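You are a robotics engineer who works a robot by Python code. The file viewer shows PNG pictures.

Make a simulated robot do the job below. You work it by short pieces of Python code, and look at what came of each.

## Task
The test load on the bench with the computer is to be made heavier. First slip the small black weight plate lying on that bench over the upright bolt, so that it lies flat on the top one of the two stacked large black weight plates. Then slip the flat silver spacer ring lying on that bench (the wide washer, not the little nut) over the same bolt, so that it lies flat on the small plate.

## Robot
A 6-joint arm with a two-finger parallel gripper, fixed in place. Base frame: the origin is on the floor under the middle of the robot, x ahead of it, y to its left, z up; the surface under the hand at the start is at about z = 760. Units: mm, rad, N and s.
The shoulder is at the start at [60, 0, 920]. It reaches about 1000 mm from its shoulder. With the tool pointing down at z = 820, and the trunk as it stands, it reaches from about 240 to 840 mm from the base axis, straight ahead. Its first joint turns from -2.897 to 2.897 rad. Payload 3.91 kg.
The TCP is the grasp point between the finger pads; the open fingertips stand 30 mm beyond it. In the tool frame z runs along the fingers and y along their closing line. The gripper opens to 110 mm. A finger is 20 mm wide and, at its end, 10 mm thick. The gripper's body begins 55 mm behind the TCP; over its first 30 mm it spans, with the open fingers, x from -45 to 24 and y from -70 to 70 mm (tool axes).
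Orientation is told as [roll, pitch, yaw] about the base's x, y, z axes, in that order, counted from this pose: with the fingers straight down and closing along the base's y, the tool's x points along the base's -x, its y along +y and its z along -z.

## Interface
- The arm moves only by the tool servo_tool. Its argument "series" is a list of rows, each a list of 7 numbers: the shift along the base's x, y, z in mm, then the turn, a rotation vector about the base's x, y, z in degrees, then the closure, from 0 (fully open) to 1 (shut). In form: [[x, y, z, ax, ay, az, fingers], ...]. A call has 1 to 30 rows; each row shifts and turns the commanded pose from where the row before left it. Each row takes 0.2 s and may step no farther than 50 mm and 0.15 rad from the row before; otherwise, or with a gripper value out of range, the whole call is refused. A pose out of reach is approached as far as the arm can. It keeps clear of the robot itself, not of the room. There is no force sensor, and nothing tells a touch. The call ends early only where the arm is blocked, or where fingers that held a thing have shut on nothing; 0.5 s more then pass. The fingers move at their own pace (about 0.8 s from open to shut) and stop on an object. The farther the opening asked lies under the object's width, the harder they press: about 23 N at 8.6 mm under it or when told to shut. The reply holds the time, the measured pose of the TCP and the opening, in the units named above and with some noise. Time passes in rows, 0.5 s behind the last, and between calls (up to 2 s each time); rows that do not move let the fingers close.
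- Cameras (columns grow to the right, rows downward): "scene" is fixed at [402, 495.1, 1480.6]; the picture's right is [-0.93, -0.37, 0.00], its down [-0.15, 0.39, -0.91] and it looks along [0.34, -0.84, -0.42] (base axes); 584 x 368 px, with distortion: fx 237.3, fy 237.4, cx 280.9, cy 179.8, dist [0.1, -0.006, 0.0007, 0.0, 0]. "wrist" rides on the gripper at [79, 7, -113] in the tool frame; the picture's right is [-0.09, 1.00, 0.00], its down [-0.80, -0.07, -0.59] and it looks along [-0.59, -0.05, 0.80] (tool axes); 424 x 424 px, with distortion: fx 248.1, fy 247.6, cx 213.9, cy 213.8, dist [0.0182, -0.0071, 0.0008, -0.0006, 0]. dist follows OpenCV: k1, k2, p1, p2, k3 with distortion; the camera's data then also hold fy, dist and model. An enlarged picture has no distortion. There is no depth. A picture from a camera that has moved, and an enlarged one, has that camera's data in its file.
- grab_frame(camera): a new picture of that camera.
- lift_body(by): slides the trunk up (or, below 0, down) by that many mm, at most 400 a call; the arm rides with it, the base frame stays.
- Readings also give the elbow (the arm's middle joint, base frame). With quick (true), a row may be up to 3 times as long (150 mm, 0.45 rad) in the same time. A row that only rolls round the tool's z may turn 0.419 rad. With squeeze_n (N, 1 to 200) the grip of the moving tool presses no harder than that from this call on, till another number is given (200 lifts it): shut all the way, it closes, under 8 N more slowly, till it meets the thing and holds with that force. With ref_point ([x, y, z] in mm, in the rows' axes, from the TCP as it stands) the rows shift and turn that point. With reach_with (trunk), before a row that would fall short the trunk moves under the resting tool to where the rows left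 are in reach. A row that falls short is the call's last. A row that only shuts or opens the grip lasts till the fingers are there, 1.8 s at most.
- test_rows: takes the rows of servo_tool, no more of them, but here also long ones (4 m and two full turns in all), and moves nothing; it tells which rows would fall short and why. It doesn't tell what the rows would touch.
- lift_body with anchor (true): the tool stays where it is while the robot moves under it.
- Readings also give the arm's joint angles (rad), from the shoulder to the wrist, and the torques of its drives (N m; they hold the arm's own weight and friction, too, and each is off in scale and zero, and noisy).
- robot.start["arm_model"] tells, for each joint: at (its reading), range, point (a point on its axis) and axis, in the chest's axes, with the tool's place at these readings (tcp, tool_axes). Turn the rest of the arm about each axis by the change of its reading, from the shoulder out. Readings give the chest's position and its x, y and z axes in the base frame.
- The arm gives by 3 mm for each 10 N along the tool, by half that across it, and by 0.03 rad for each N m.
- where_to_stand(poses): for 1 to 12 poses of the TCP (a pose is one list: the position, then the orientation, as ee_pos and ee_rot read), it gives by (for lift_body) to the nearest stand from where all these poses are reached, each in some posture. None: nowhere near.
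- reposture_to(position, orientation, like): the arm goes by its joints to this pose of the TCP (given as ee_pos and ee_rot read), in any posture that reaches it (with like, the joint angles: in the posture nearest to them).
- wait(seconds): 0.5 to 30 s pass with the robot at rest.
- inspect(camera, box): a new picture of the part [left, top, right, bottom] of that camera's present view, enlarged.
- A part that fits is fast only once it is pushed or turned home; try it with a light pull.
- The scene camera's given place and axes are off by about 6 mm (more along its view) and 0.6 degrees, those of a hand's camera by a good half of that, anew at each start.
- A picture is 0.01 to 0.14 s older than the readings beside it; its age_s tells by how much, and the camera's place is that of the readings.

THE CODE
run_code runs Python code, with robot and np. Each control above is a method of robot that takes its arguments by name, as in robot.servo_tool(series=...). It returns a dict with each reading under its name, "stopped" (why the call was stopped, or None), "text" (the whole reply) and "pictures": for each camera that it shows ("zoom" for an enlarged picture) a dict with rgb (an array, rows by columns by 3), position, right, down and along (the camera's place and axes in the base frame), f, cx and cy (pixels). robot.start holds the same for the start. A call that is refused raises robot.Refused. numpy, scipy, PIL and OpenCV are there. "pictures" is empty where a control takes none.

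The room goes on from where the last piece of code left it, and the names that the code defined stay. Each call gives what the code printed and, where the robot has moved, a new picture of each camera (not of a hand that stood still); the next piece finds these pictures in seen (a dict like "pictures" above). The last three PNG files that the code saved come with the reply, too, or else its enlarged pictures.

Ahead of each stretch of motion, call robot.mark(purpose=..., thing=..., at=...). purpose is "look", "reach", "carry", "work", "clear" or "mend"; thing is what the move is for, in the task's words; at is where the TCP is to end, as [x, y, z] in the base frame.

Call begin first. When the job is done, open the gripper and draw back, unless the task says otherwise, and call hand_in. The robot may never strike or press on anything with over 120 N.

Request:
begin()

```text
The code runs in /workdir/runs/start0.
time_s: 0.0
ee_pos: [152.1, -435.5, 1053.9]
ee_rot: [0.002, 0.0, 0.001]
grip_width: 110.2
joint angles: [1.215, 0.314, 0.0, 1.353, 0.0, 1.475, -1.215]
joint torques: [-1.59, -14.0, 0.65, -13.37, -0.58, 0.16, -0.28]
elbow: [88.7, -83.5, 1345.8]
trunk travel left (down, up): [-335.0, 205.0]
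chest position: [0.4, -1.4, 919.1]
chest axes: [[1.0, 0.0, 0.0002], [0.0, 1.0, 0.0012], [-0.0002, -0.0012, 1.0]]
at 0 s; pictures: scene, wrist
```

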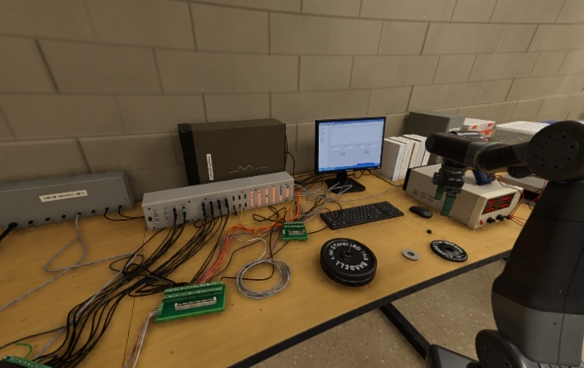

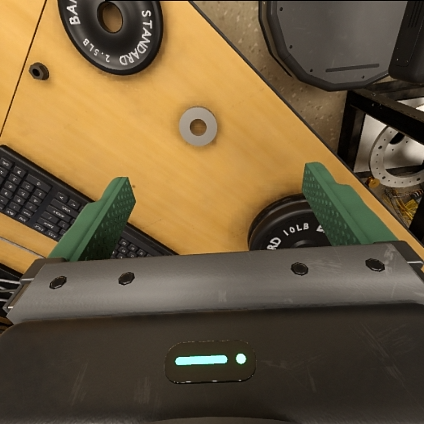

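```python
import pprint
s=robot.start
for k,v in s.items():
    if k!='pictures': print(k, v)
for c,p in s['pictures'].items():
    print(c,{k:(v if k!='rgb' else v.shape) for k,v in p.items()})
r=robot.inspect(camera='scene',box=[305,215,485,305])
print(r['text']); print({k:(v if k!='rgb' else v.shape) for k,v in r['pictures']['zoom'].items()})
z1=r['pictures']['zoom']
r=robot.inspect(camera='scene',box=[310,225,390,295]); z2=r['pictures']['zoom']
r=robot.inspect(camera='scene',box=[395,220,475,275]); z3=r['pictures']['zoom']
```

```text
stopped None
text time_s: 0.0
ee_pos: [152.1, -435.5, 1053.9]
ee_rot: [0.002, 0.0, 0.001]
grip_width: 110.2
joint angles: [1.215, 0.314, 0.0, 1.353, 0.0, 1.475, -1.215]
joint torques: [-1.59, -14.0, 0.65, -13.37, -0.58, 0.16, -0.28]
elbow: [88.7, -83.5, 1345.8]
trunk travel left (down, up): [-335.0, 205.0]
chest position: [0.4, -1.4, 919.1]
chest axes: [[1.0, 0.0, 0.0002], [0.0, 1.0, 0.0012], [-0.0002, -0.0012, 1.0]]
time_s 0.0
ee_pos [152.1, -435.5, 1053.9]
ee_rot [0.002, 0.0, 0.001]
grip_width 110.2
joint angles [1.215, 0.314, 0.0, 1.353, 0.0, 1.475, -1.215]
joint torques [-1.59, -14.0, 0.65, -13.37, -0.58, 0.16, -0.28]
elbow [88.7, -83.5, 1345.8]
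trunk travel left (down, up) [-335.0, 205.0]
chest position [0.4, -1.4, 919.1]
chest axes [[1.0, 0.0, 0.0002], [0.0, 1.0, 0.0012], [-0.0002, -0.0012, 1.0]]
arm_model {'at': [1.21405, 0.31381, 0.0, 1.35263, -0.00017, 1.4748, -1.21405], 'range': [[-2.86234, 2.86234], [-1.46608, 2.05949], [0.0, 0.0], [0.03491, 2.6529], [-2.86234, 2.86234], [-2.00713, 2.00713], [-3.00197, 3.00197]], 'point': [[60.1, 0.9, -179.9], [60.2, 1.1, 0.1], [74.1, -36.1, 122.8], [90.0, -78.2, 424.6], [128.4, -181.3, 364.0], [152.5, -432.4, 340.9], [152.4, -432.5, 270.9]], 'axis': [[-0.0002, -0.0012, -1.0], [0.937, 0.3493, -0.0006], [0.0, 0.0, 0.0], [0.937, 0.3493, -0.0006], [0.3477, -0.9329, -0.0945], [0.937, 0.3493, -0.0007], [-0.0002, -0.0015, -1.0]], 'slides': [False, False, False, False, False, False, False], 'tcp': [152.4, -432.7, 135.9], 'tool_axes': [[-1.0, 0.0, 0.0002], [0.0, 1.0, -0.0015], [-0.0002, -0.0015, -1.0]]}
scene {'position': array([ 402. ,  495.1, 1480.6]), 'right': array([-0.9293, -0.3694,  0.    ]), 'down': array([-0.1548,  0.3895, -0.9079]), 'along': array([ 0.3354, -0.8437, -0.4191]), 'f': 237.3, 'cx': 280.9, 'cy': 179.8, 'fy': 237.4, 'dist': array([ 0.1   , -0.006 ,  0.0007,  0.    ,  0.    ]), 'model': 'radial', 'age_s': 0.047, 'rgb': (368, 584, 3)}
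wrist {'position': array([  73.4, -429.5, 1169.1]), 'right': array([8.790e-02, 9.961e-01, 3.000e-04]), 'down': array([ 0.8019, -0.0709,  0.5932]), 'along': array([ 0.591 , -0.052 , -0.8051]), 'f': 248.1, 'cx': 213.9, 'cy': 213.8, 'fy': 247.6, 'dist': array([ 0.0182, -0.0071,  0.0008, -0.0006,  0.    ]), 'model': 'radial', 'age_s': 0.015, 'rgb': (424, 424, 3)}
3.47 times; it has an f, cx and cy of its own
{'position': array([ 402. ,  495.1, 1480.6]), 'right': array([-0.9293, -0.3694,  0.    ]), 'down': array([-0.1548,  0.3895, -0.9079]), 'along': array([ 0.3354, -0.8437, -0.4191]), 'f': 823.6, 'cx': -81.6, 'cy': -82.6, 'age_s': 0.047, 'rgb': (372, 584, 3)}
at 0 s; pictures: 002_zoom.png, 003_zoom.png, 004_zoom.png
```

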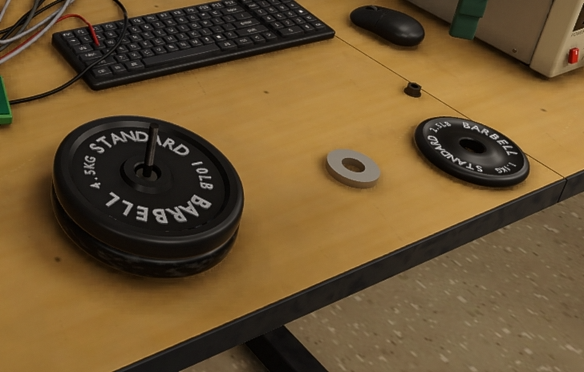

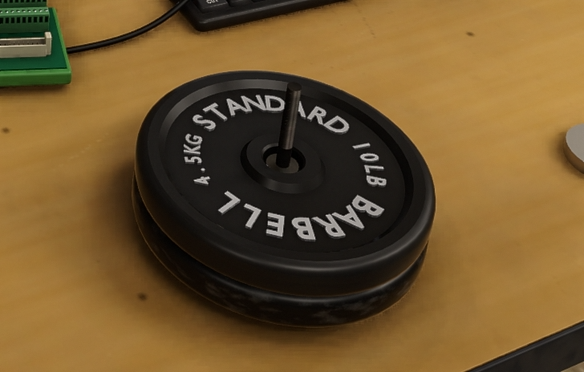

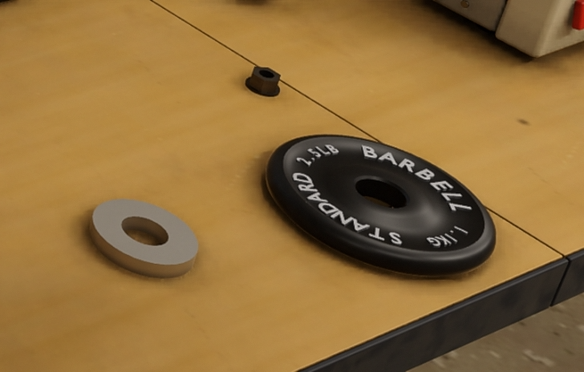

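```python
r=robot.inspect(camera='wrist',box=[20,0,180,100]); w1=r['pictures']['zoom']
r=robot.inspect(camera='wrist',box=[160,90,236,166]); w2=r['pictures']['zoom']
r=robot.inspect(camera='wrist',box=[235,170,345,280]); w3=r['pictures']['zoom']
for z in (z2,z3,w1,w2,w3): print({k:(v if k!='rgb' else v.shape) for k,v in z.items()})
```

```text
{'position': array([ 402. ,  495.1, 1480.6]), 'right': array([-0.9293, -0.3694,  0.    ]), 'down': array([-0.1548,  0.3895, -0.9079]), 'along': array([ 0.3354, -0.8437, -0.4191]), 'f': 1293.9, 'cx': -76.1, 'cy': -240.5, 'age_s': 0.047, 'rgb': (372, 584, 3)}
{'position': array([ 402. ,  495.1, 1480.6]), 'right': array([-0.9293, -0.3694,  0.    ]), 'down': array([-0.1548,  0.3895, -0.9079]), 'along': array([ 0.3354, -0.8437, -0.4191]), 'f': 1638.7, 'cx': -720.5, 'cy': -261.4, 'age_s': 0.047, 'rgb': (372, 584, 3)}
{'position': array([  73.4, -429.5, 1169.1]), 'right': array([8.790e-02, 9.961e-01, 3.000e-04]), 'down': array([ 0.8019, -0.0709,  0.5932]), 'along': array([ 0.591 , -0.052 , -0.8051]), 'f': 664.6, 'cx': 513.8, 'cy': 568.7, 'age_s': 0.015, 'rgb': (424, 424, 3)}
{'position': array([  73.4, -429.5, 1169.1]), 'right': array([8.790e-02, 9.961e-01, 3.000e-04]), 'down': array([ 0.8019, -0.0709,  0.5932]), 'along': array([ 0.591 , -0.052 , -0.8051]), 'f': 1385.5, 'cx': 300.4, 'cy': 690.9, 'age_s': 0.015, 'rgb': (424, 424, 3)}
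{'position': array([  73.4, -429.5, 1169.1]), 'right': array([8.790e-02, 9.961e-01, 3.000e-04]), 'down': array([ 0.8019, -0.0709,  0.5932]), 'along': array([ 0.591 , -0.052 , -0.8051]), 'f': 955.4, 'cx': -80.2, 'cy': 169.0, 'age_s': 0.015, 'rgb': (424, 424, 3)}
at 0 s; pictures: 005_zoom.png, 006_zoom.png, 007_zoom.png
```

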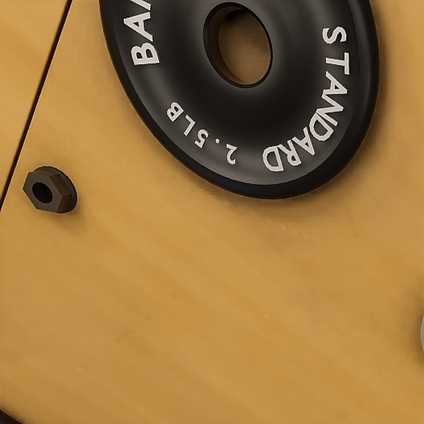

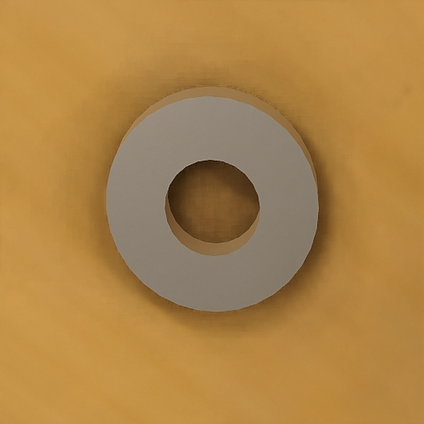

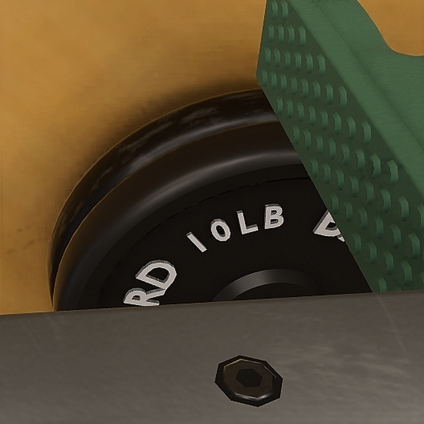

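```python
import cv2
from PIL import Image, ImageDraw
def ray(p,u,v):
    if 'dist' in p:
        K=np.array([[p['f'],0,p['cx']],[0,p.get('fy',p['f']),p['cy']],[0,0,1]])
        x,y=cv2.undistortPoints(np.array([[[u,v]]],float),K,np.array(p['dist']))[0,0]
    else: x,y=(u-p['cx'])/p['f'],(v-p['cy'])/p['f']
    d=p['along']+x*p['right']+y*p['down']
    return np.array(p['position']),d/np.linalg.norm(d)
def onz(p,u,v,z):
    o,d=ray(p,u,v); return o+d*(z-o[2])/d[2]
def proj(p,P):
    P=np.atleast_2d(P)-p['position']
    c=np.stack([P@p['right'],P@p['down'],P@p['along']],1)
    if 'dist' in p:
        K=np.array([[p['f'],0,p['cx']],[0,p.get('fy',p['f']),p['cy']],[0,0,1]])
        return cv2.projectPoints(c,np.zeros(3),np.zeros(3),K,np.array(p['dist']))[0][:,0]
    return np.stack([p['cx']+p['f']*c[:,0]/c[:,2],p['cy']+p['f']*c[:,1]/c[:,2]],1)
def tri(*obs):
    A=np.zeros((3,3));b=np.zeros(3);R=[ray(*o) for o in obs]
    for o,d in R:
        M=np.eye(3)-np.outer(d,d);A+=M;b+=M@o
    X=np.linalg.solve(A,b)
    return X,[float(np.linalg.norm(np.cross(X-o,d))) for o,d in R]
np.set_printoptions(precision=3,suppress=True)
print('ring',tri((z3,145,231),(w2,212.5,207.5)))
print('nut',tri((z3,266,73),(w1,42,192)))
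print('plate hole',tri((z3,381,192),(w1,237,45)))
for z in (760,770):
  print(z)
  print('ring w',[onz(w2,*q,z) for q in [(106,204),(319,204),(212,96),(212,312),(165,207),(260,207)]])
  print('ring s',[onz(z3,*q,z) for q in [(92,217),(198,247)]])
  print('plate s',[onz(z3,*q,z) for q in [(267,175),(495,238),(381,192)]])
  print('plate w',[onz(w1,*q,z) for q in [(100,10),(380,60),(270,198),(237,45),(203,35),(272,55)]])
for z in (800,810,820):
  print(z,[onz(z2,*q,z) for q in [(284,160),(136,160),(435,200)]])
```

```text
ring (array([ 194.088, -464.827,  761.566]), [2.5055055414097183, 2.5055055414097365])
nut (array([  97.998, -687.069,  757.794]), [2.3955123935315124, 2.3955123935315576])
plate hole (array([  47.33 , -560.394,  762.184]), [1.3868610220498654, 1.3868610220498623])
760
ring w [array([ 193.214, -496.841,  760.   ]), array([ 198.674, -435.034,  760.   ]), array([ 166.457, -462.354,  760.   ]), array([ 228.224, -470.169,  760.   ]), array([ 195.582, -479.847,  760.   ]), array([ 198.021, -452.246,  760.   ])]
ring s [array([ 222.356, -466.694,  760.   ]), array([ 161.89 , -461.121,  760.   ])]
plate s [array([ 112.147, -554.458,  760.   ]), array([ -13.385, -539.527,  760.   ]), array([  44.993, -562.993,  760.   ])]
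plate w [array([  30.151, -621.694,  760.   ]), array([  60.246, -493.915,  760.   ]), array([ 113.541, -565.566,  760.   ]), array([  48.487, -561.616,  760.   ]), array([  43.374, -576.621,  760.   ]), array([  53.715, -545.914,  760.   ])]
770
ring w [array([ 190.286, -495.195,  770.   ]), array([ 195.612, -434.899,  770.   ]), array([ 164.182, -461.551,  770.   ]), array([ 224.439, -469.175,  770.   ]), array([ 192.596, -478.616,  770.   ]), array([ 194.974, -451.69 ,  770.   ])]
ring s [array([ 224.849, -453.347,  770.   ]), array([ 165.222, -447.851,  770.   ])]
plate s [array([ 116.17 , -539.893,  770.   ]), array([  -7.62 , -525.169,  770.   ]), array([  49.948, -548.309,  770.   ])]
plate w [array([  31.208, -616.996,  770.   ]), array([  60.567, -492.341,  770.   ]), array([ 112.559, -562.24 ,  770.   ]), array([  49.096, -558.387,  770.   ]), array([  44.108, -573.024,  770.   ]), array([  54.197, -543.069,  770.   ])]
800 [array([ 430.051, -307.814,  800.   ]), array([ 533.383, -266.74 ,  800.   ]), array([ 323.133, -305.905,  800.   ])]
810 [array([ 429.638, -296.017,  810.   ]), array([ 531.452, -255.546,  810.   ]), array([ 324.292, -294.136,  810.   ])]
820 [array([ 429.226, -284.22 ,  820.   ]), array([ 529.522, -244.352,  820.   ]), array([ 325.451, -282.367,  820.   ])]
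at 0 s; pictures: none, as the robot has not moved
```

```python
r=robot.inspect(camera='scene',box=[420,160,480,222]); g1=r['pictures']['zoom'];print(r['text'])
r=robot.inspect(camera='scene',box=[335,240,365,270]); b1=r['pictures']['zoom'];print(r['text'])
r=robot.inspect(camera='scene',box=[428,238,470,264]); p1=r['pictures']['zoom'];print(r['text'])
```

```text
6.21 times; it has an f, cx and cy of its own
12.68 times; it has an f, cx and cy of its own
14.56 times; it has an f, cx and cy of its own
at 0 s; pictures: 008_zoom.png, 009_zoom.png, 010_zoom.png
```

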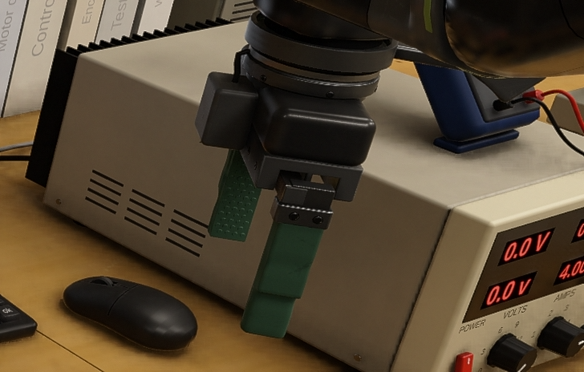

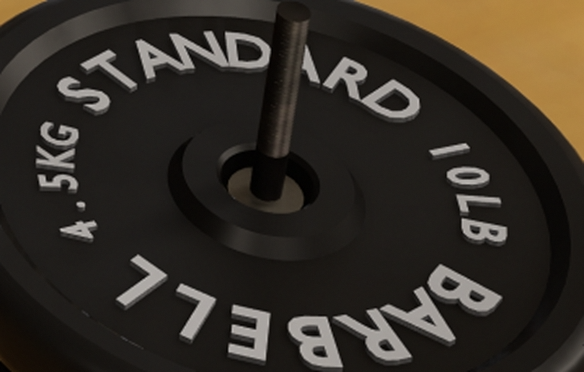

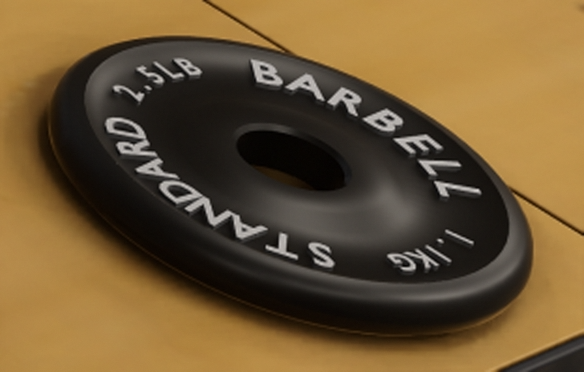

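```python
def circ(c,r,n=72):
    t=np.linspace(0,2*np.pi,n+1); return np.stack([c[0]+r*np.cos(t),c[1]+r*np.sin(t),np.full(n+1,c[2])],1)
def overlay(p,curves,name,s=2,cols=None):
    im=Image.fromarray(p['rgb']).resize((p['rgb'].shape[1]*s,p['rgb'].shape[0]*s),Image.LANCZOS);d=ImageDraw.Draw(im)
    C=['red','lime','cyan','yellow','magenta','orange','white']
    for i,c in enumerate(curves):
        q=(proj(p,c)+0.5)*s-0.5
        d.line([tuple(a) for a in q],fill=C[i%7],width=1)
    im.save(name);return im
T=np.array(s['ee_pos'])
def ftip(sg): return np.array([T+[a,sg*b,-30] for a,b in [(-10,55),(10,55),(10,65),(-10,65),(-10,55)]])
overlay(g1,[ftip(1),ftip(-1)],'a.png')
wl=robot.inspect(camera='wrist',box=[40,165,150,275])['pictures']['zoom']
wr=robot.inspect(camera='wrist',box=[290,150,400,260])['pictures']['zoom']
overlay(wl,[ftip(-1),ftip(-1)+[0,0,10],ftip(-1)+[0,0,20],ftip(-1)+[0,0,30]],'b.png')
overlay(wr,[ftip(1),ftip(1)+[0,0,10],ftip(1)+[0,0,20],ftip(1)+[0,0,30]],'c.png')
```

```text
at 0 s; pictures: a.png, b.png, c.png
```

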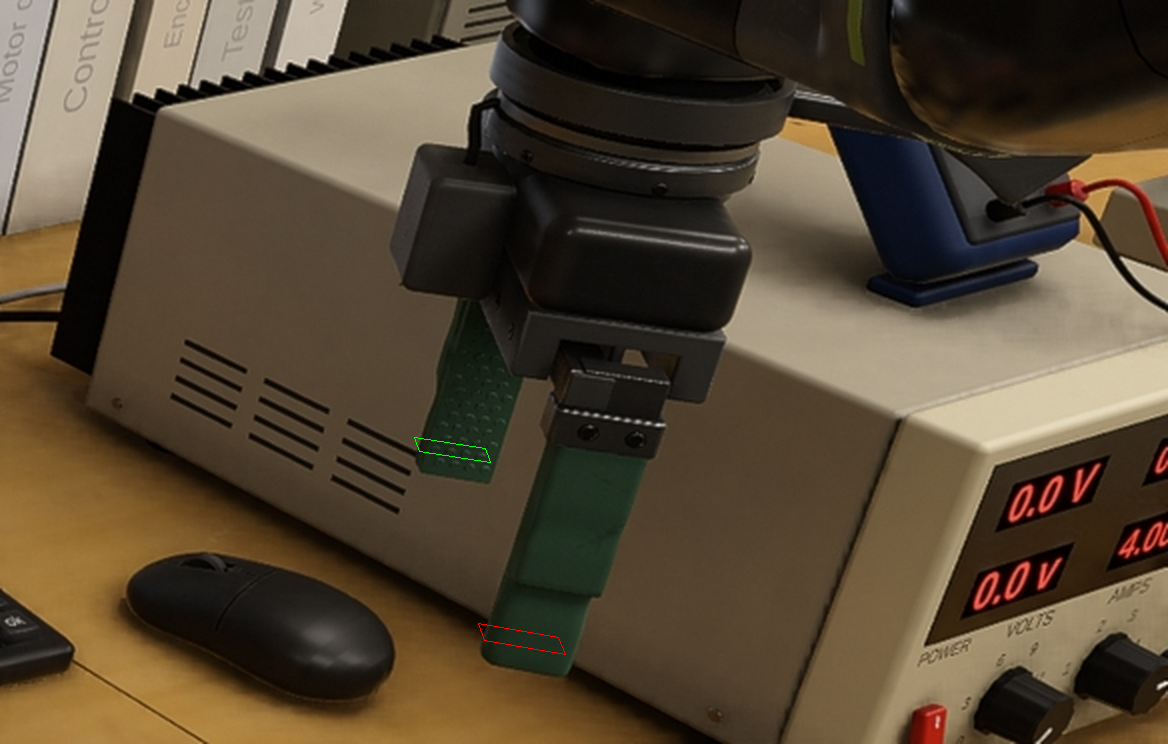

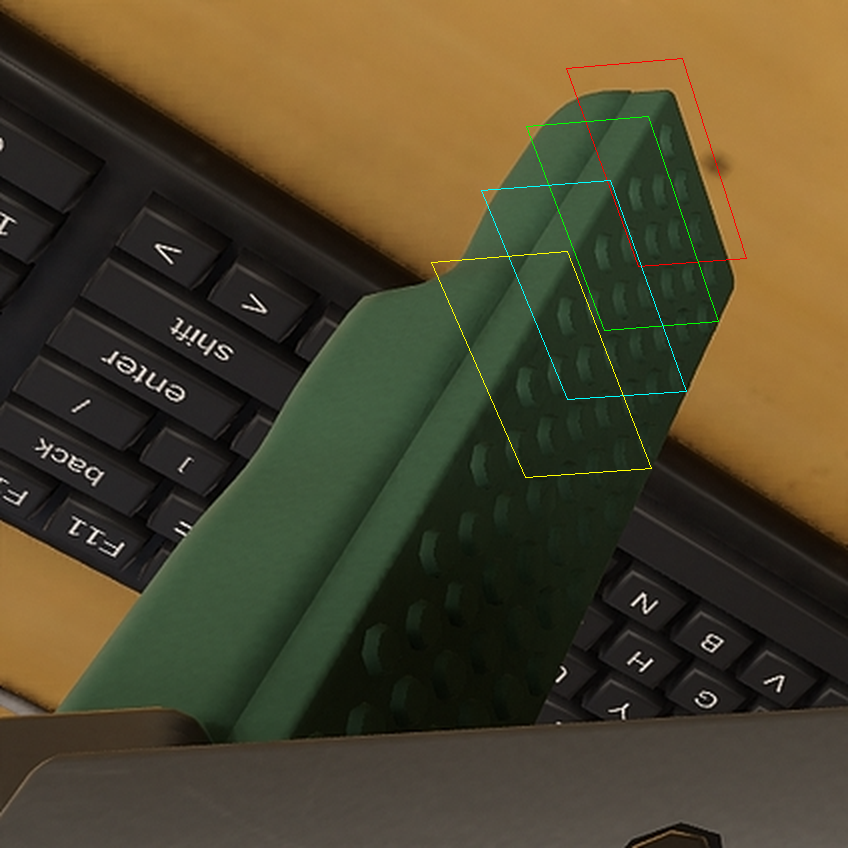

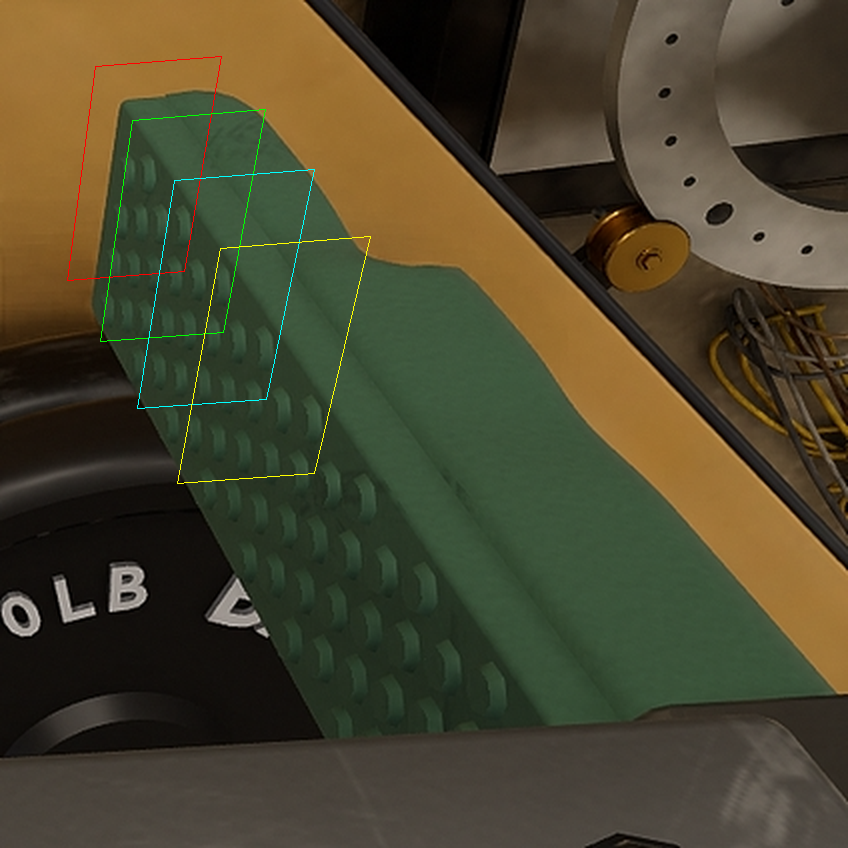

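```python
from scipy.optimize import least_squares
from scipy.spatial.transform import Rotation as Ro
from scipy.ndimage import map_coordinates, gaussian_filter
def adj(p,x):
    q=dict(p);R=Ro.from_rotvec(x[3:6]).as_matrix()
    M=np.stack([p['right'],p['down'],p['along']],1)
    q['position']=p['position']+M@x[:3]
    M2=M@R
    q['right'],q['down'],q['along']=M2.T
    return q
for i in range(4):
    r=robot.grab_frame(camera='wrist'); print(r['text'],r['pictures']['wrist']['position'],r['pictures']['wrist']['along'],[k for k in r])
h1=robot.inspect(camera='wrist',box=[80,0,145,50])['pictures']['zoom']
b2=robot.inspect(camera='scene',box=[330,232,370,272])['pictures']['zoom']
fr=robot.inspect(camera='wrist',box=[294,150,424,280])['pictures']['zoom']
overlay(h1,[],'a.png');overlay(b2,[],'b.png');overlay(fr,[],'c.png')
```

```text
taken [  73.4 -429.5 1169.1] [ 0.591 -0.052 -0.805] ['stopped', 'text', 'taken', 'pictures']
taken [  73.4 -429.5 1169.1] [ 0.591 -0.052 -0.805] ['stopped', 'text', 'taken', 'pictures']
taken [  73.4 -429.5 1169.1] [ 0.591 -0.052 -0.805] ['stopped', 'text', 'taken', 'pictures']
taken [  73.4 -429.5 1169.1] [ 0.591 -0.052 -0.805] ['stopped', 'text', 'taken', 'pictures']
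at 0 s; pictures: a.png, b.png, c.png
```

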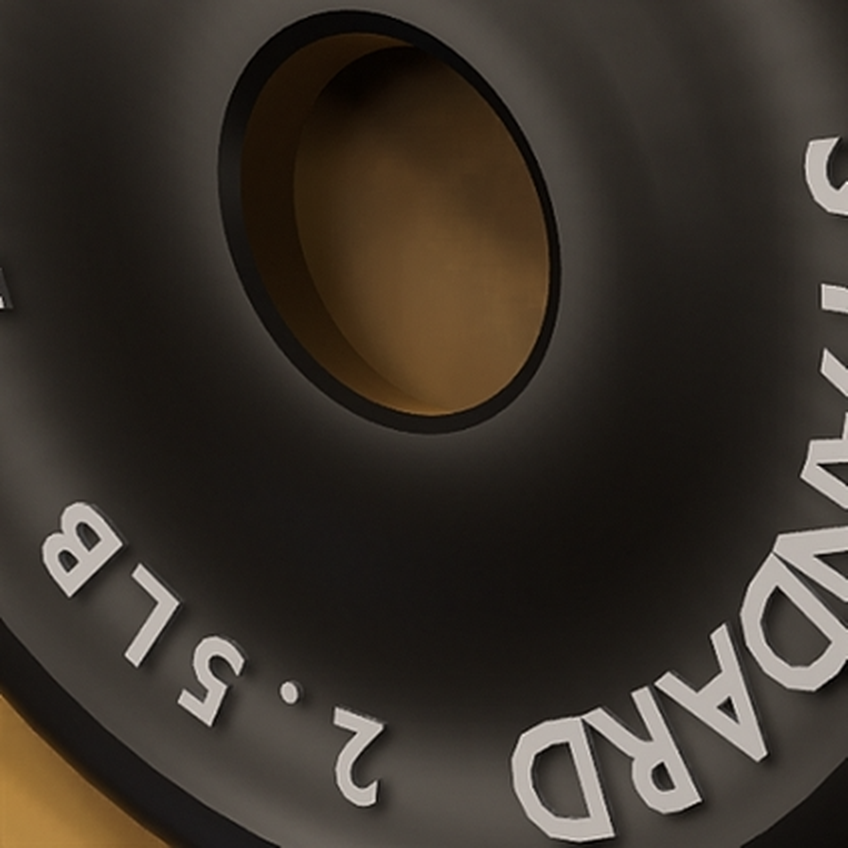

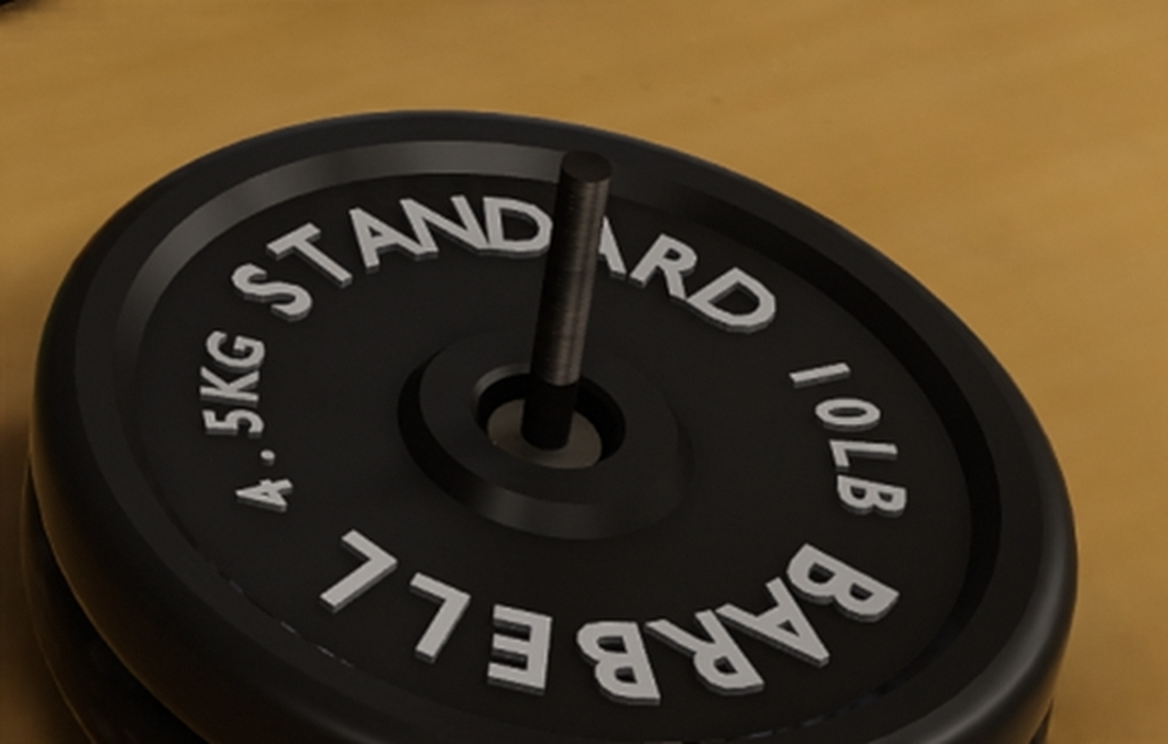

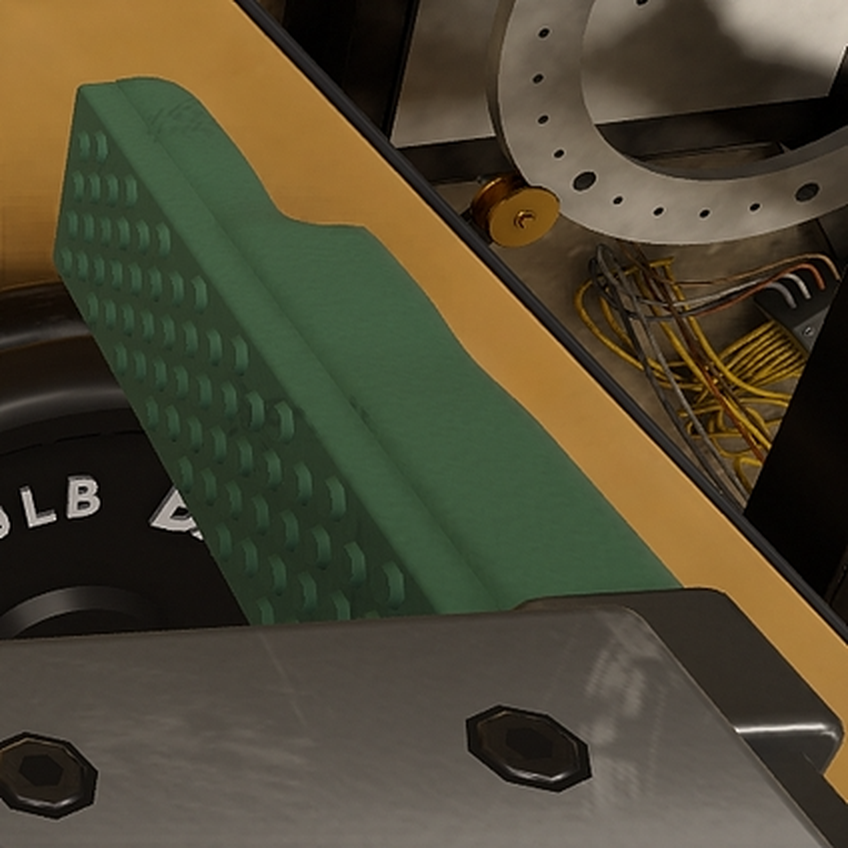

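```python
def h(pts,s=2): return (np.array(pts,float)+0.5)/s-0.5
def fitc(p,pts,z):
    P=np.array([onz(p,u,v,z) for u,v in pts])[:,:2]
    A=np.c_[2*P,np.ones(len(P))];x=np.linalg.lstsq(A,(P**2).sum(1),rcond=None)[0]
    r=np.sqrt(x[2]+x[0]**2+x[1]**2);return x[:2],round(r,2),round(np.std(np.linalg.norm(P-x[:2],axis=1)),2)
hole_top=h([(345,10),(270,36),(228,105),(218,175),(240,280),(300,372),(370,422),(432,434),(505,405),(550,335),(561,270),(540,160),(490,80),(420,26)])
hole_in=h([(350,33),(285,56),(249,115),(240,180),(260,275),(315,358),(380,405),(432,415),(497,388),(537,328),(549,265),(530,168),(480,90),(420,48)])
hole_bot=h([(400,45),(340,66),(305,120),(294,190),(313,280),(365,360),(420,402)])
print(fitc(h1,hole_top,773),fitc(h1,hole_in,771.5),fitc(h1,hole_bot,760))
pl_out=h([(99,5),(115,65),(150,125),(200,175),(272,198),(330,181),(368,130),(381,65),(370,3)],1)
print('outer',fitc(w1,pl_out,767))
# tool frame cam
Rt0=np.diag([-1.,1,-1])
def Rtool(rot): return Ro.from_euler('xyz',rot).as_matrix()@Rt0
W=s['pictures']['wrist'];R=Rtool(s['ee_rot'])
print('cam in tool',R.T@(W['position']-T),R.T@W['right'],R.T@W['down'],R.T@W['along'])
def totool(p,R=R):
    q=dict(p);q['position']=np.array([79.,7,-113])
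    for k in('right','down','along'):q[k]=R.T@p[k]
    return q
def onpl(p,u,v,ax,val):
    o,d=ray(p,u,v); return o+d*(val-o[ax])/d[ax]
for nm,p,pts,y in (('L',wl,[(733,285),(535,722),(672,93),(290,738)],-55.1),('R',wr,[(93,305),(328,738),(122,103),(548,725)],55.1)):
    print(nm,[onpl(totool(p),*q,1,y) for q in h(pts)])
for q in h([(78,88),(437,613),(118,80),(160,79),(195,97),(240,155),(275,210),(300,224),(365,227),(420,285),(470,355),(520,403),(600,490),(682,587)]):
    print(onpl(totool(fr),*q,0,10))
sx=np.array([0,0,0,0.0082,0,0])
hub=h([(472,395),(490,372),(520,364),(600,385),(626,420),(615,455),(565,470),(510,455),(480,425)])
for sg in (1,-1):
  print(proj(adj(g1,sg*sx),ftip(-1))*2)
for z in (810,815,820,825):
    c=fitc(adj(b2,sx),hub,z);print(z,c, onpl(adj(b2,sx),*h((587,166)),1,c[0][1]), onpl(adj(b2,sx),*h((548,435)),1,c[0][1]),onpl(adj(b2,sx),*h((561,163)),1,c[0][1])-onpl(adj(b2,sx),*h((613,170)),1,c[0][1]))
```

```text
(array([  49.713, -557.105]), np.float64(15.94), np.float64(0.12)) (array([  49.672, -557.166]), np.float64(14.39), np.float64(0.13)) (array([  49.941, -556.129]), np.float64(14.44), np.float64(0.08))
outer (array([  48.931, -556.113]), np.float64(64.38), np.float64(0.47))
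cam in tool [  78.694    6.309 -115.188] [-0.089  0.996  0.002] [-0.802 -0.071 -0.593] [-0.591 -0.054  0.805]
L [array([-10.454, -55.1  ,  29.068]), array([-10.745, -55.1  , -23.397]), array([  8.526, -55.1  ,  29.552]), array([  8.536, -55.1  , -42.699])]
R [array([-7.124, 55.1  , 23.838]), array([ -7.348,  55.1  , -27.416]), array([11.123, 55.1  , 23.623]), array([ 11.135,  55.1  , -45.782])]
[10.    55.796 25.722]
[ 10.     55.812 -44.589]
[10.    59.737 26.703]
[10.    63.407 26.216]
[10.    65.146 22.056]
[10.    64.991 10.764]
[10.    64.294  1.367]
[10.    65.3   -1.043]
[10.    69.804 -2.212]
[ 10.     70.093 -10.843]
[ 10.     69.363 -19.939]
[ 10.     69.869 -25.678]
[ 10.     70.086 -34.889]
[ 10.     69.917 -43.731]
[[491.693 486.534]
 [419.874 475.245]
 [414.961 461.269]
 [486.1   472.358]
 [491.693 486.534]]
[[489.319 437.908]
 [417.705 426.645]
 [412.94  412.702]
 [483.883 423.765]
 [489.319 437.908]]
810 (array([ 432.409, -310.608]), np.float64(16.41), np.float64(0.24)) [ 432.144 -310.608  876.564] [ 432.086 -310.608  804.763] [10.452 -0.    -1.258]
815 (array([ 432.182, -304.6  ]), np.float64(16.29), np.float64(0.24)) [ 431.919 -304.6    881.068] [ 431.862 -304.6    809.802] [10.374  0.    -1.248]
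820 (array([ 431.955, -298.593]), np.float64(16.16), np.float64(0.24)) [ 431.694 -298.593  885.572] [ 431.637 -298.593  814.841] [10.296  0.    -1.239]
825 (array([ 431.728, -292.586]), np.float64(16.04), np.float64(0.24)) [ 431.469 -292.586  890.075] [ 431.413 -292.586  819.88 ] [10.218 -0.    -1.229]
at 0 s; pictures: none, as the robot has not moved
```

```python
cmd={'p':np.array([152.4,-435.2,1054.5]),'R':Ro.identity(),'g':0.0}
log=[]
def ori(yaw,tilt=0): # lean: top of the hand toward tool -y
    return Ro.from_euler('z',yaw,degrees=True)*Ro.from_euler('x',tilt,degrees=True)
def mkrows(P,Rs,G):
    rows=[];p,R=cmd['p'],cmd['R']
    for a,b,g in zip(P,Rs,G):
        rows.append([*map(float,a-p),*map(float,(b*R.inv()).as_rotvec(degrees=True)),float(g)]);p,R=a,b
    return rows
def ease(n):
    t=np.arange(1,n+1)/n;return 3*t**2-2*t**3
def line(p,R,g,n):
    e=ease(n);p=np.array(p,float);rv=(R*cmd['R'].inv()).as_rotvec()
    return [cmd['p']+(p-cmd['p'])*a for a in e],[Ro.from_rotvec(rv*a)*cmd['R'] for a in e],[g]*n
def run(P,Rs,G,**kw):
    r=robot.servo_tool(series=mkrows(P,Rs,G),**kw)
    cmd.update(p=np.array(P[-1]),R=Rs[-1],g=G[-1]);log.append((dict(cmd),r))
    print(r['text']);print('stopped',r['stopped'],'cmd',cmd['p'],cmd['R'].as_euler('xyz'));return r
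tgt=[10.7,-557,840]
pl=line(tgt,ori(-90,3),1-65/110,17)
print((ori(-90,3).as_matrix()@Rt0))
t=robot.test_rows(series=mkrows(*pl));print(t['text'])
```

```text
[[-0.     0.999  0.052]
 [ 1.     0.     0.   ]
 [ 0.     0.052 -0.999]]
every row is in reach
at 0 s; pictures: scene, wrist
```

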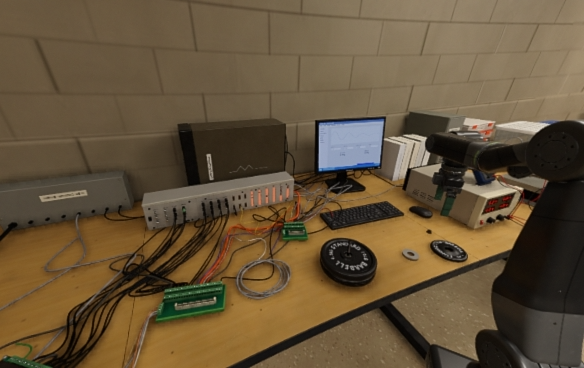

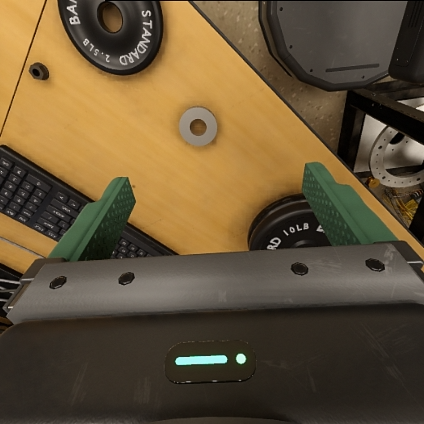

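```python
S=s['pictures']['scene']
print([onz(S,*q,762) for q in [(474,231),(512,219),(405,194),(421,213)]])
print('edge',[onz(W,*q,760) for q in [(190,0),(350,175)]])
tiles0=[robot.inspect(camera='wrist',box=b)['pictures']['zoom'] for b in ([10,40,80,110],[50,0,120,80],[100,0,175,80],[0,140,110,250],[245,190,335,260])]
stiles=[robot.inspect(camera='scene',box=b)['pictures']['zoom'] for b in ([315,195,410,235],[400,160,530,270])]
```

```text
[array([ -84.967, -753.23 ,  762.   ]), array([-276.575, -945.485,  762.   ]), array([  177.708, -1042.03 ,   762.   ]), array([ 115.246, -834.195,  762.   ])]
edge [array([  40.842, -456.275,  760.   ]), array([ 307.513, -200.078,  760.   ])]
at 0 s; pictures: 026_zoom.png, 027_zoom.png, 028_zoom.png
```

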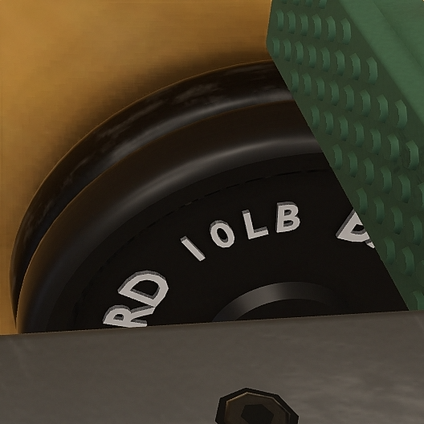

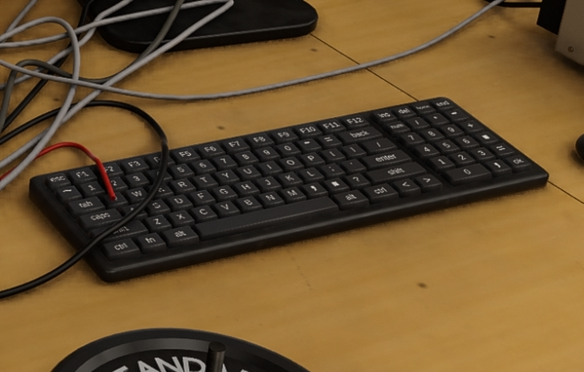

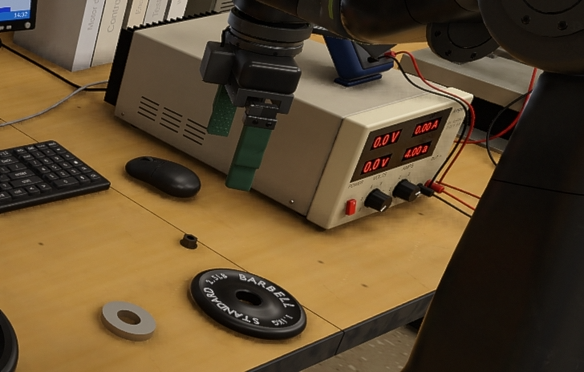

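```python
robot.mark(purpose='reach',thing='small black weight plate',at=[10.7,-557,793])
r1=run(*pl)
```

```text
time_s: 4.5
ee_pos: [10.0, -553.6, 839.9]
ee_rot: [0.054, 0.001, -1.572]
grip_width: 65.5
joint angles: [1.56, 0.764, 0.0, 1.304, 0.061, 1.075, -0.019]
joint torques: [-1.46, -22.61, 0.43, -11.05, -0.44, 0.16, -0.27]
elbow: [63.7, -263.1, 1269.4]
joints allow a turn about the tool's z of: [2.967, -2.967]
trunk travel left (down, up): [-335.0, 205.0]
chest position: [-1.4, -1.9, 920.5]
chest axes: [[1.0, 0.0, 0.0006], [0.0, 1.0, 0.0019], [-0.0006, -0.0019, 1.0]]
stopped None cmd [  10.7 -557.   840. ] [ 0.052  0.    -1.571]
at 4 s; pictures: scene, wrist
```

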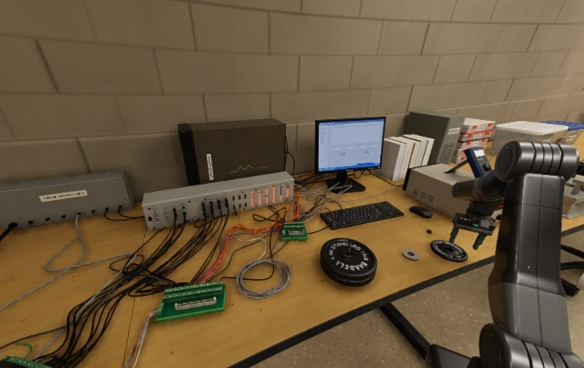

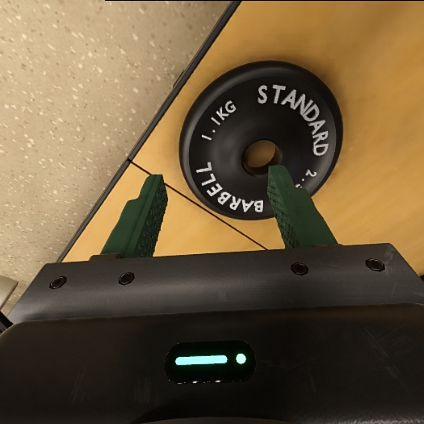

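```python
W1=seen['wrist']
def info(p): print({k:(v if k!='rgb' else v.shape) for k,v in p.items()})
info(W1);info(r1['pictures']['wrist']) if r1['pictures'] else None
a1=robot.inspect(camera='wrist',box=[172,52,352,232])['pictures']['zoom']
a2=robot.inspect(camera='wrist',box=[230,125,310,205])['pictures']['zoom']
a3=robot.inspect(camera='scene',box=[425,205,505,265])['pictures']['zoom']
info(a2)
overlay(a1,[circ([49.7,-557.1,773],15.94),circ([49.7,-557.1,767],64.4)],'a.png');overlay(a2,[],'b.png');overlay(a3,[],'c.png')
```

```text
{'position': array([  11.6, -477.5,  953.1]), 'right': array([ 0.995, -0.089,  0.054]), 'down': array([-0.103, -0.801,  0.589]), 'along': array([-0.009, -0.591, -0.806]), 'f': 248.1, 'cx': 213.9, 'cy': 213.8, 'fy': 247.6, 'dist': array([ 0.018, -0.007,  0.001, -0.001,  0.   ]), 'model': 'radial', 'age_s': 0.046, 'rgb': (424, 424, 3)}
{'position': array([  11.6, -477.5,  953.1]), 'right': array([ 0.995, -0.089,  0.054]), 'down': array([-0.103, -0.801,  0.589]), 'along': array([-0.009, -0.591, -0.806]), 'f': 1314.5, 'cx': -84.9, 'cy': 470.8, 'age_s': 0.046, 'rgb': (424, 424, 3)}
at 4 s; pictures: a.png, b.png, c.png
```

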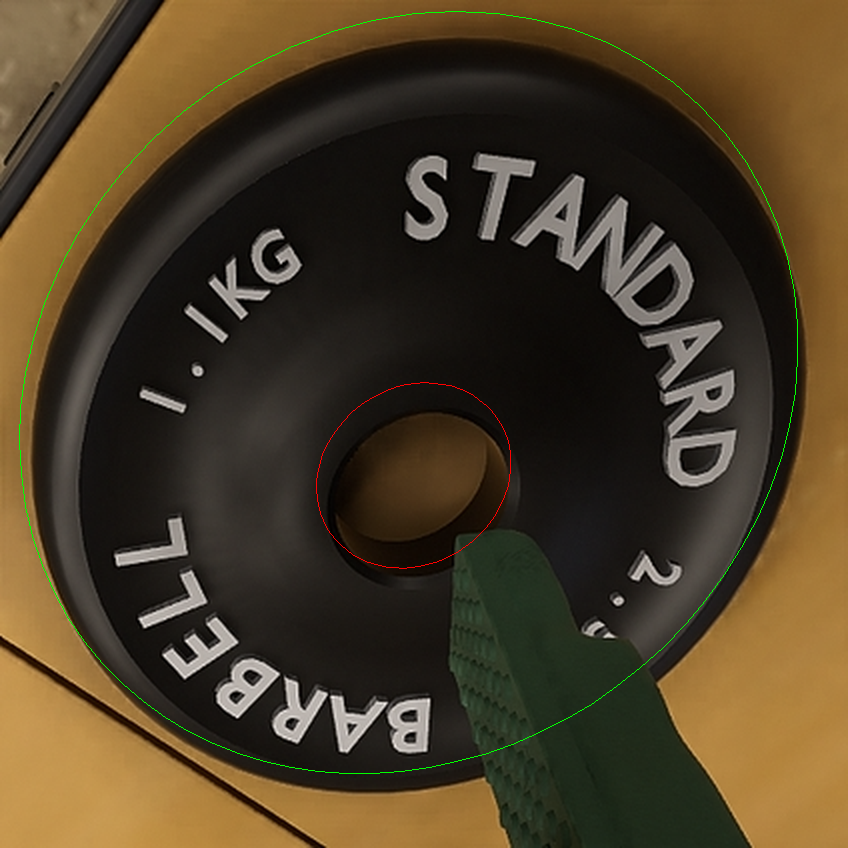

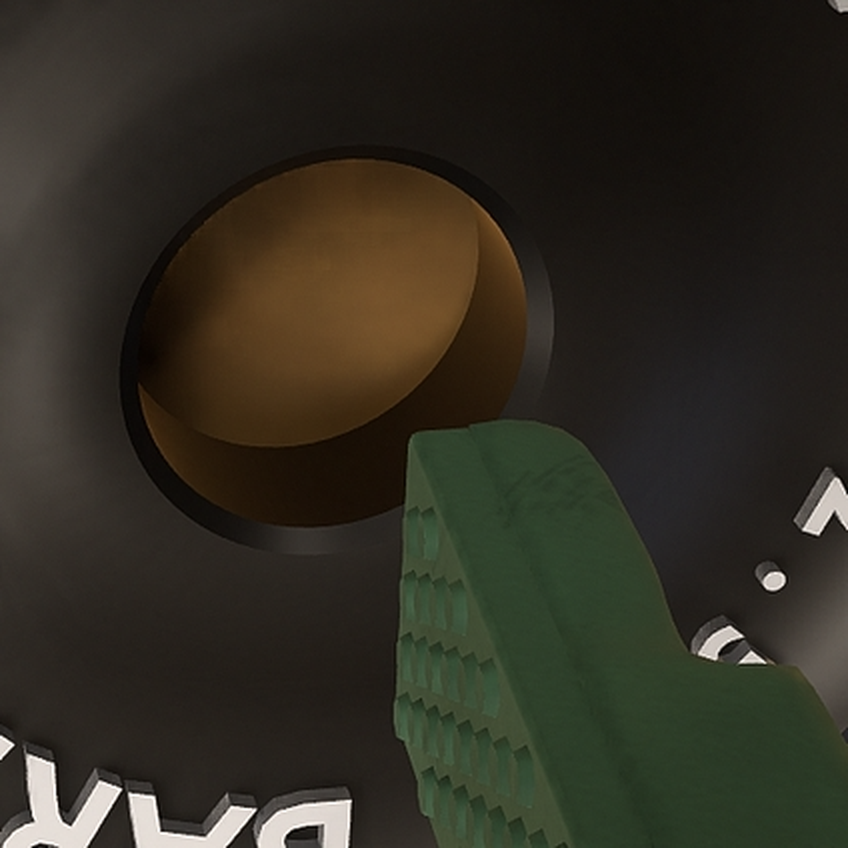

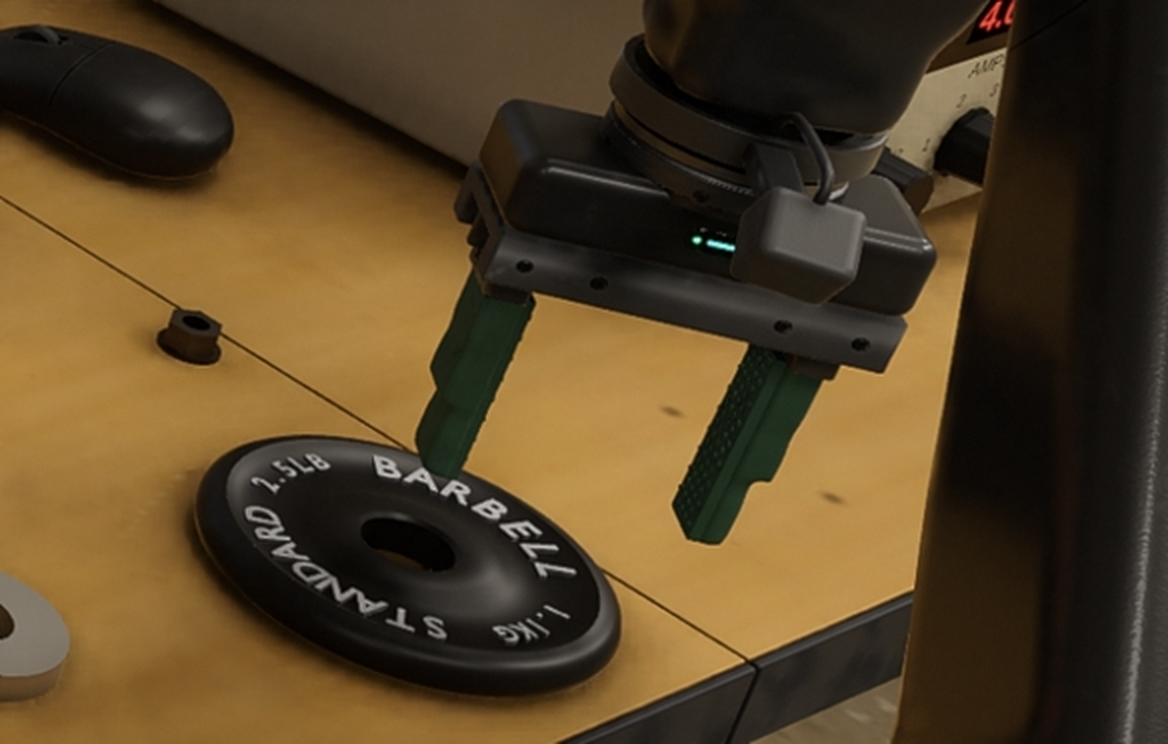

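```python
c1=robot.inspect(camera='wrist',box=[40,165,180,305])['pictures']['zoom']
c2=robot.inspect(camera='wrist',box=[255,150,395,290])['pictures']['zoom']
c3=robot.inspect(camera='scene',box=[442,212,498,252])['pictures']['zoom']
def bright(p,g=0.6):
    q=dict(p);q['rgb']=(255*(p['rgb']/255.)**g).astype(np.uint8);return q
overlay(bright(c1),[],'a.png');overlay(bright(c2),[],'b.png');overlay(bright(c3),[],'c.png')
```

```text
at 4 s; pictures: a.png, b.png, c.png
```

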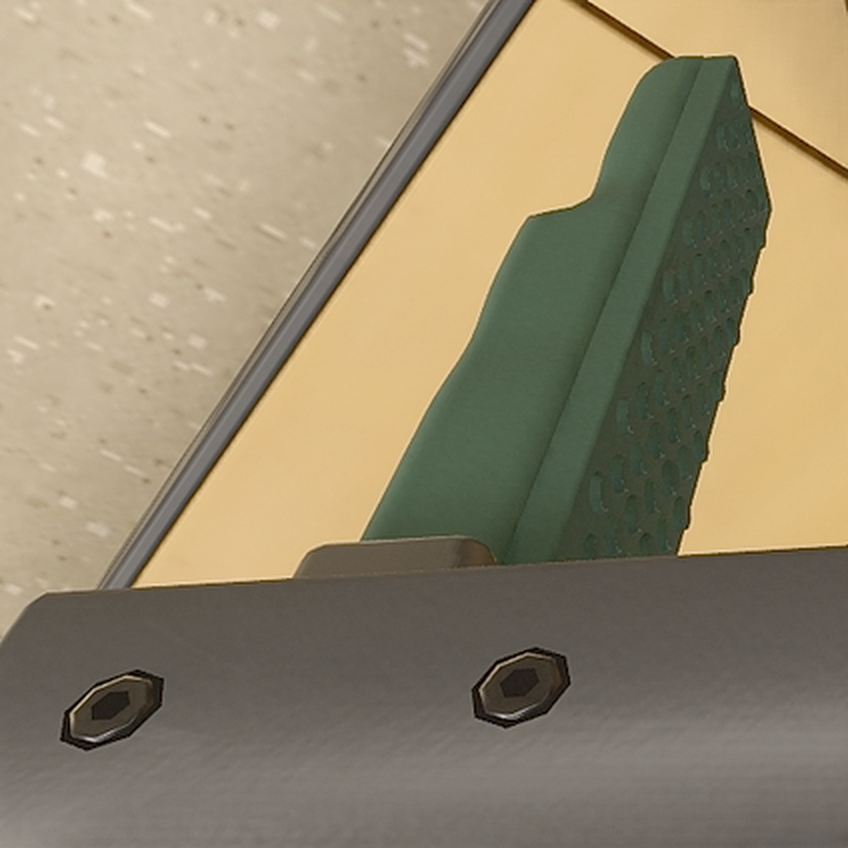

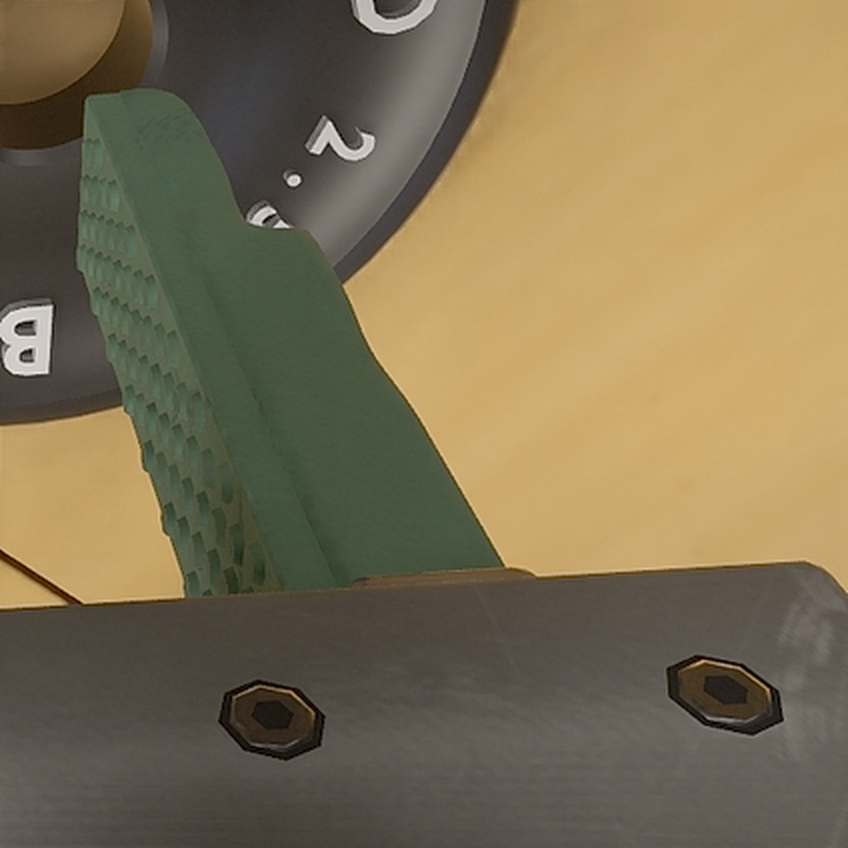

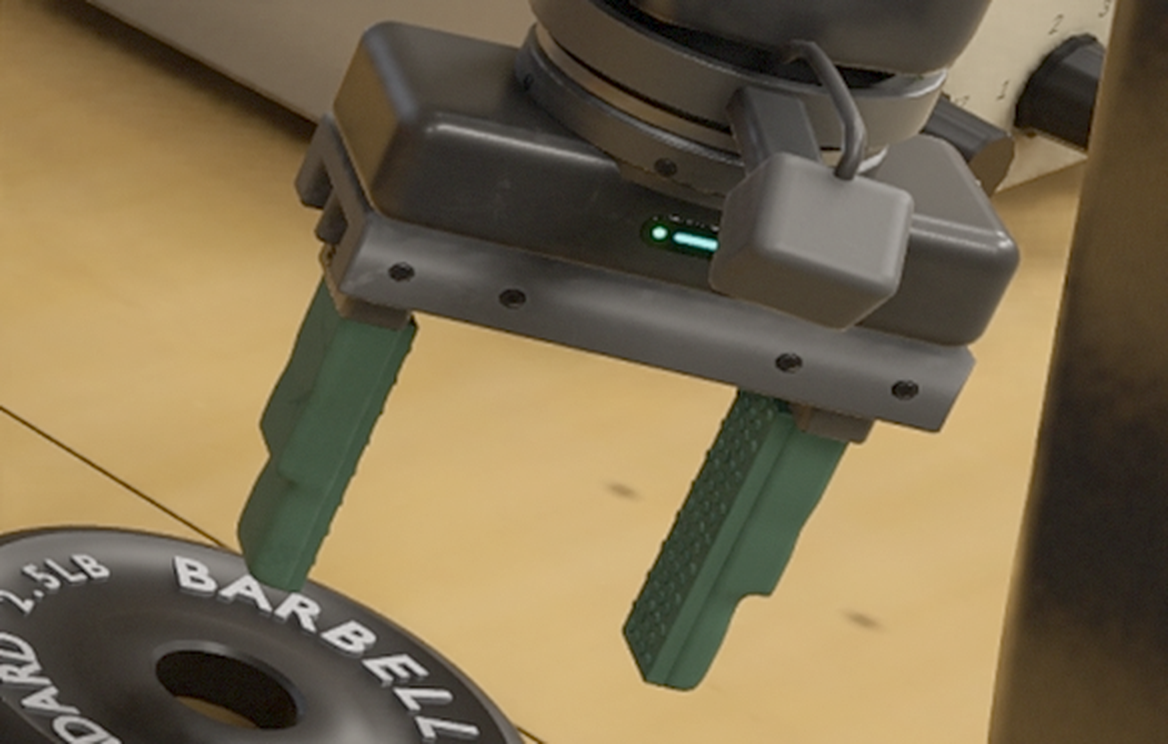

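```python
overlay(bright(w1),[],'a.png');overlay(bright(z3),[],'b.png');overlay(bright(tiles0[4]),[],'c.png')
```

```text
at 4 s; pictures: a.png, b.png, c.png
```

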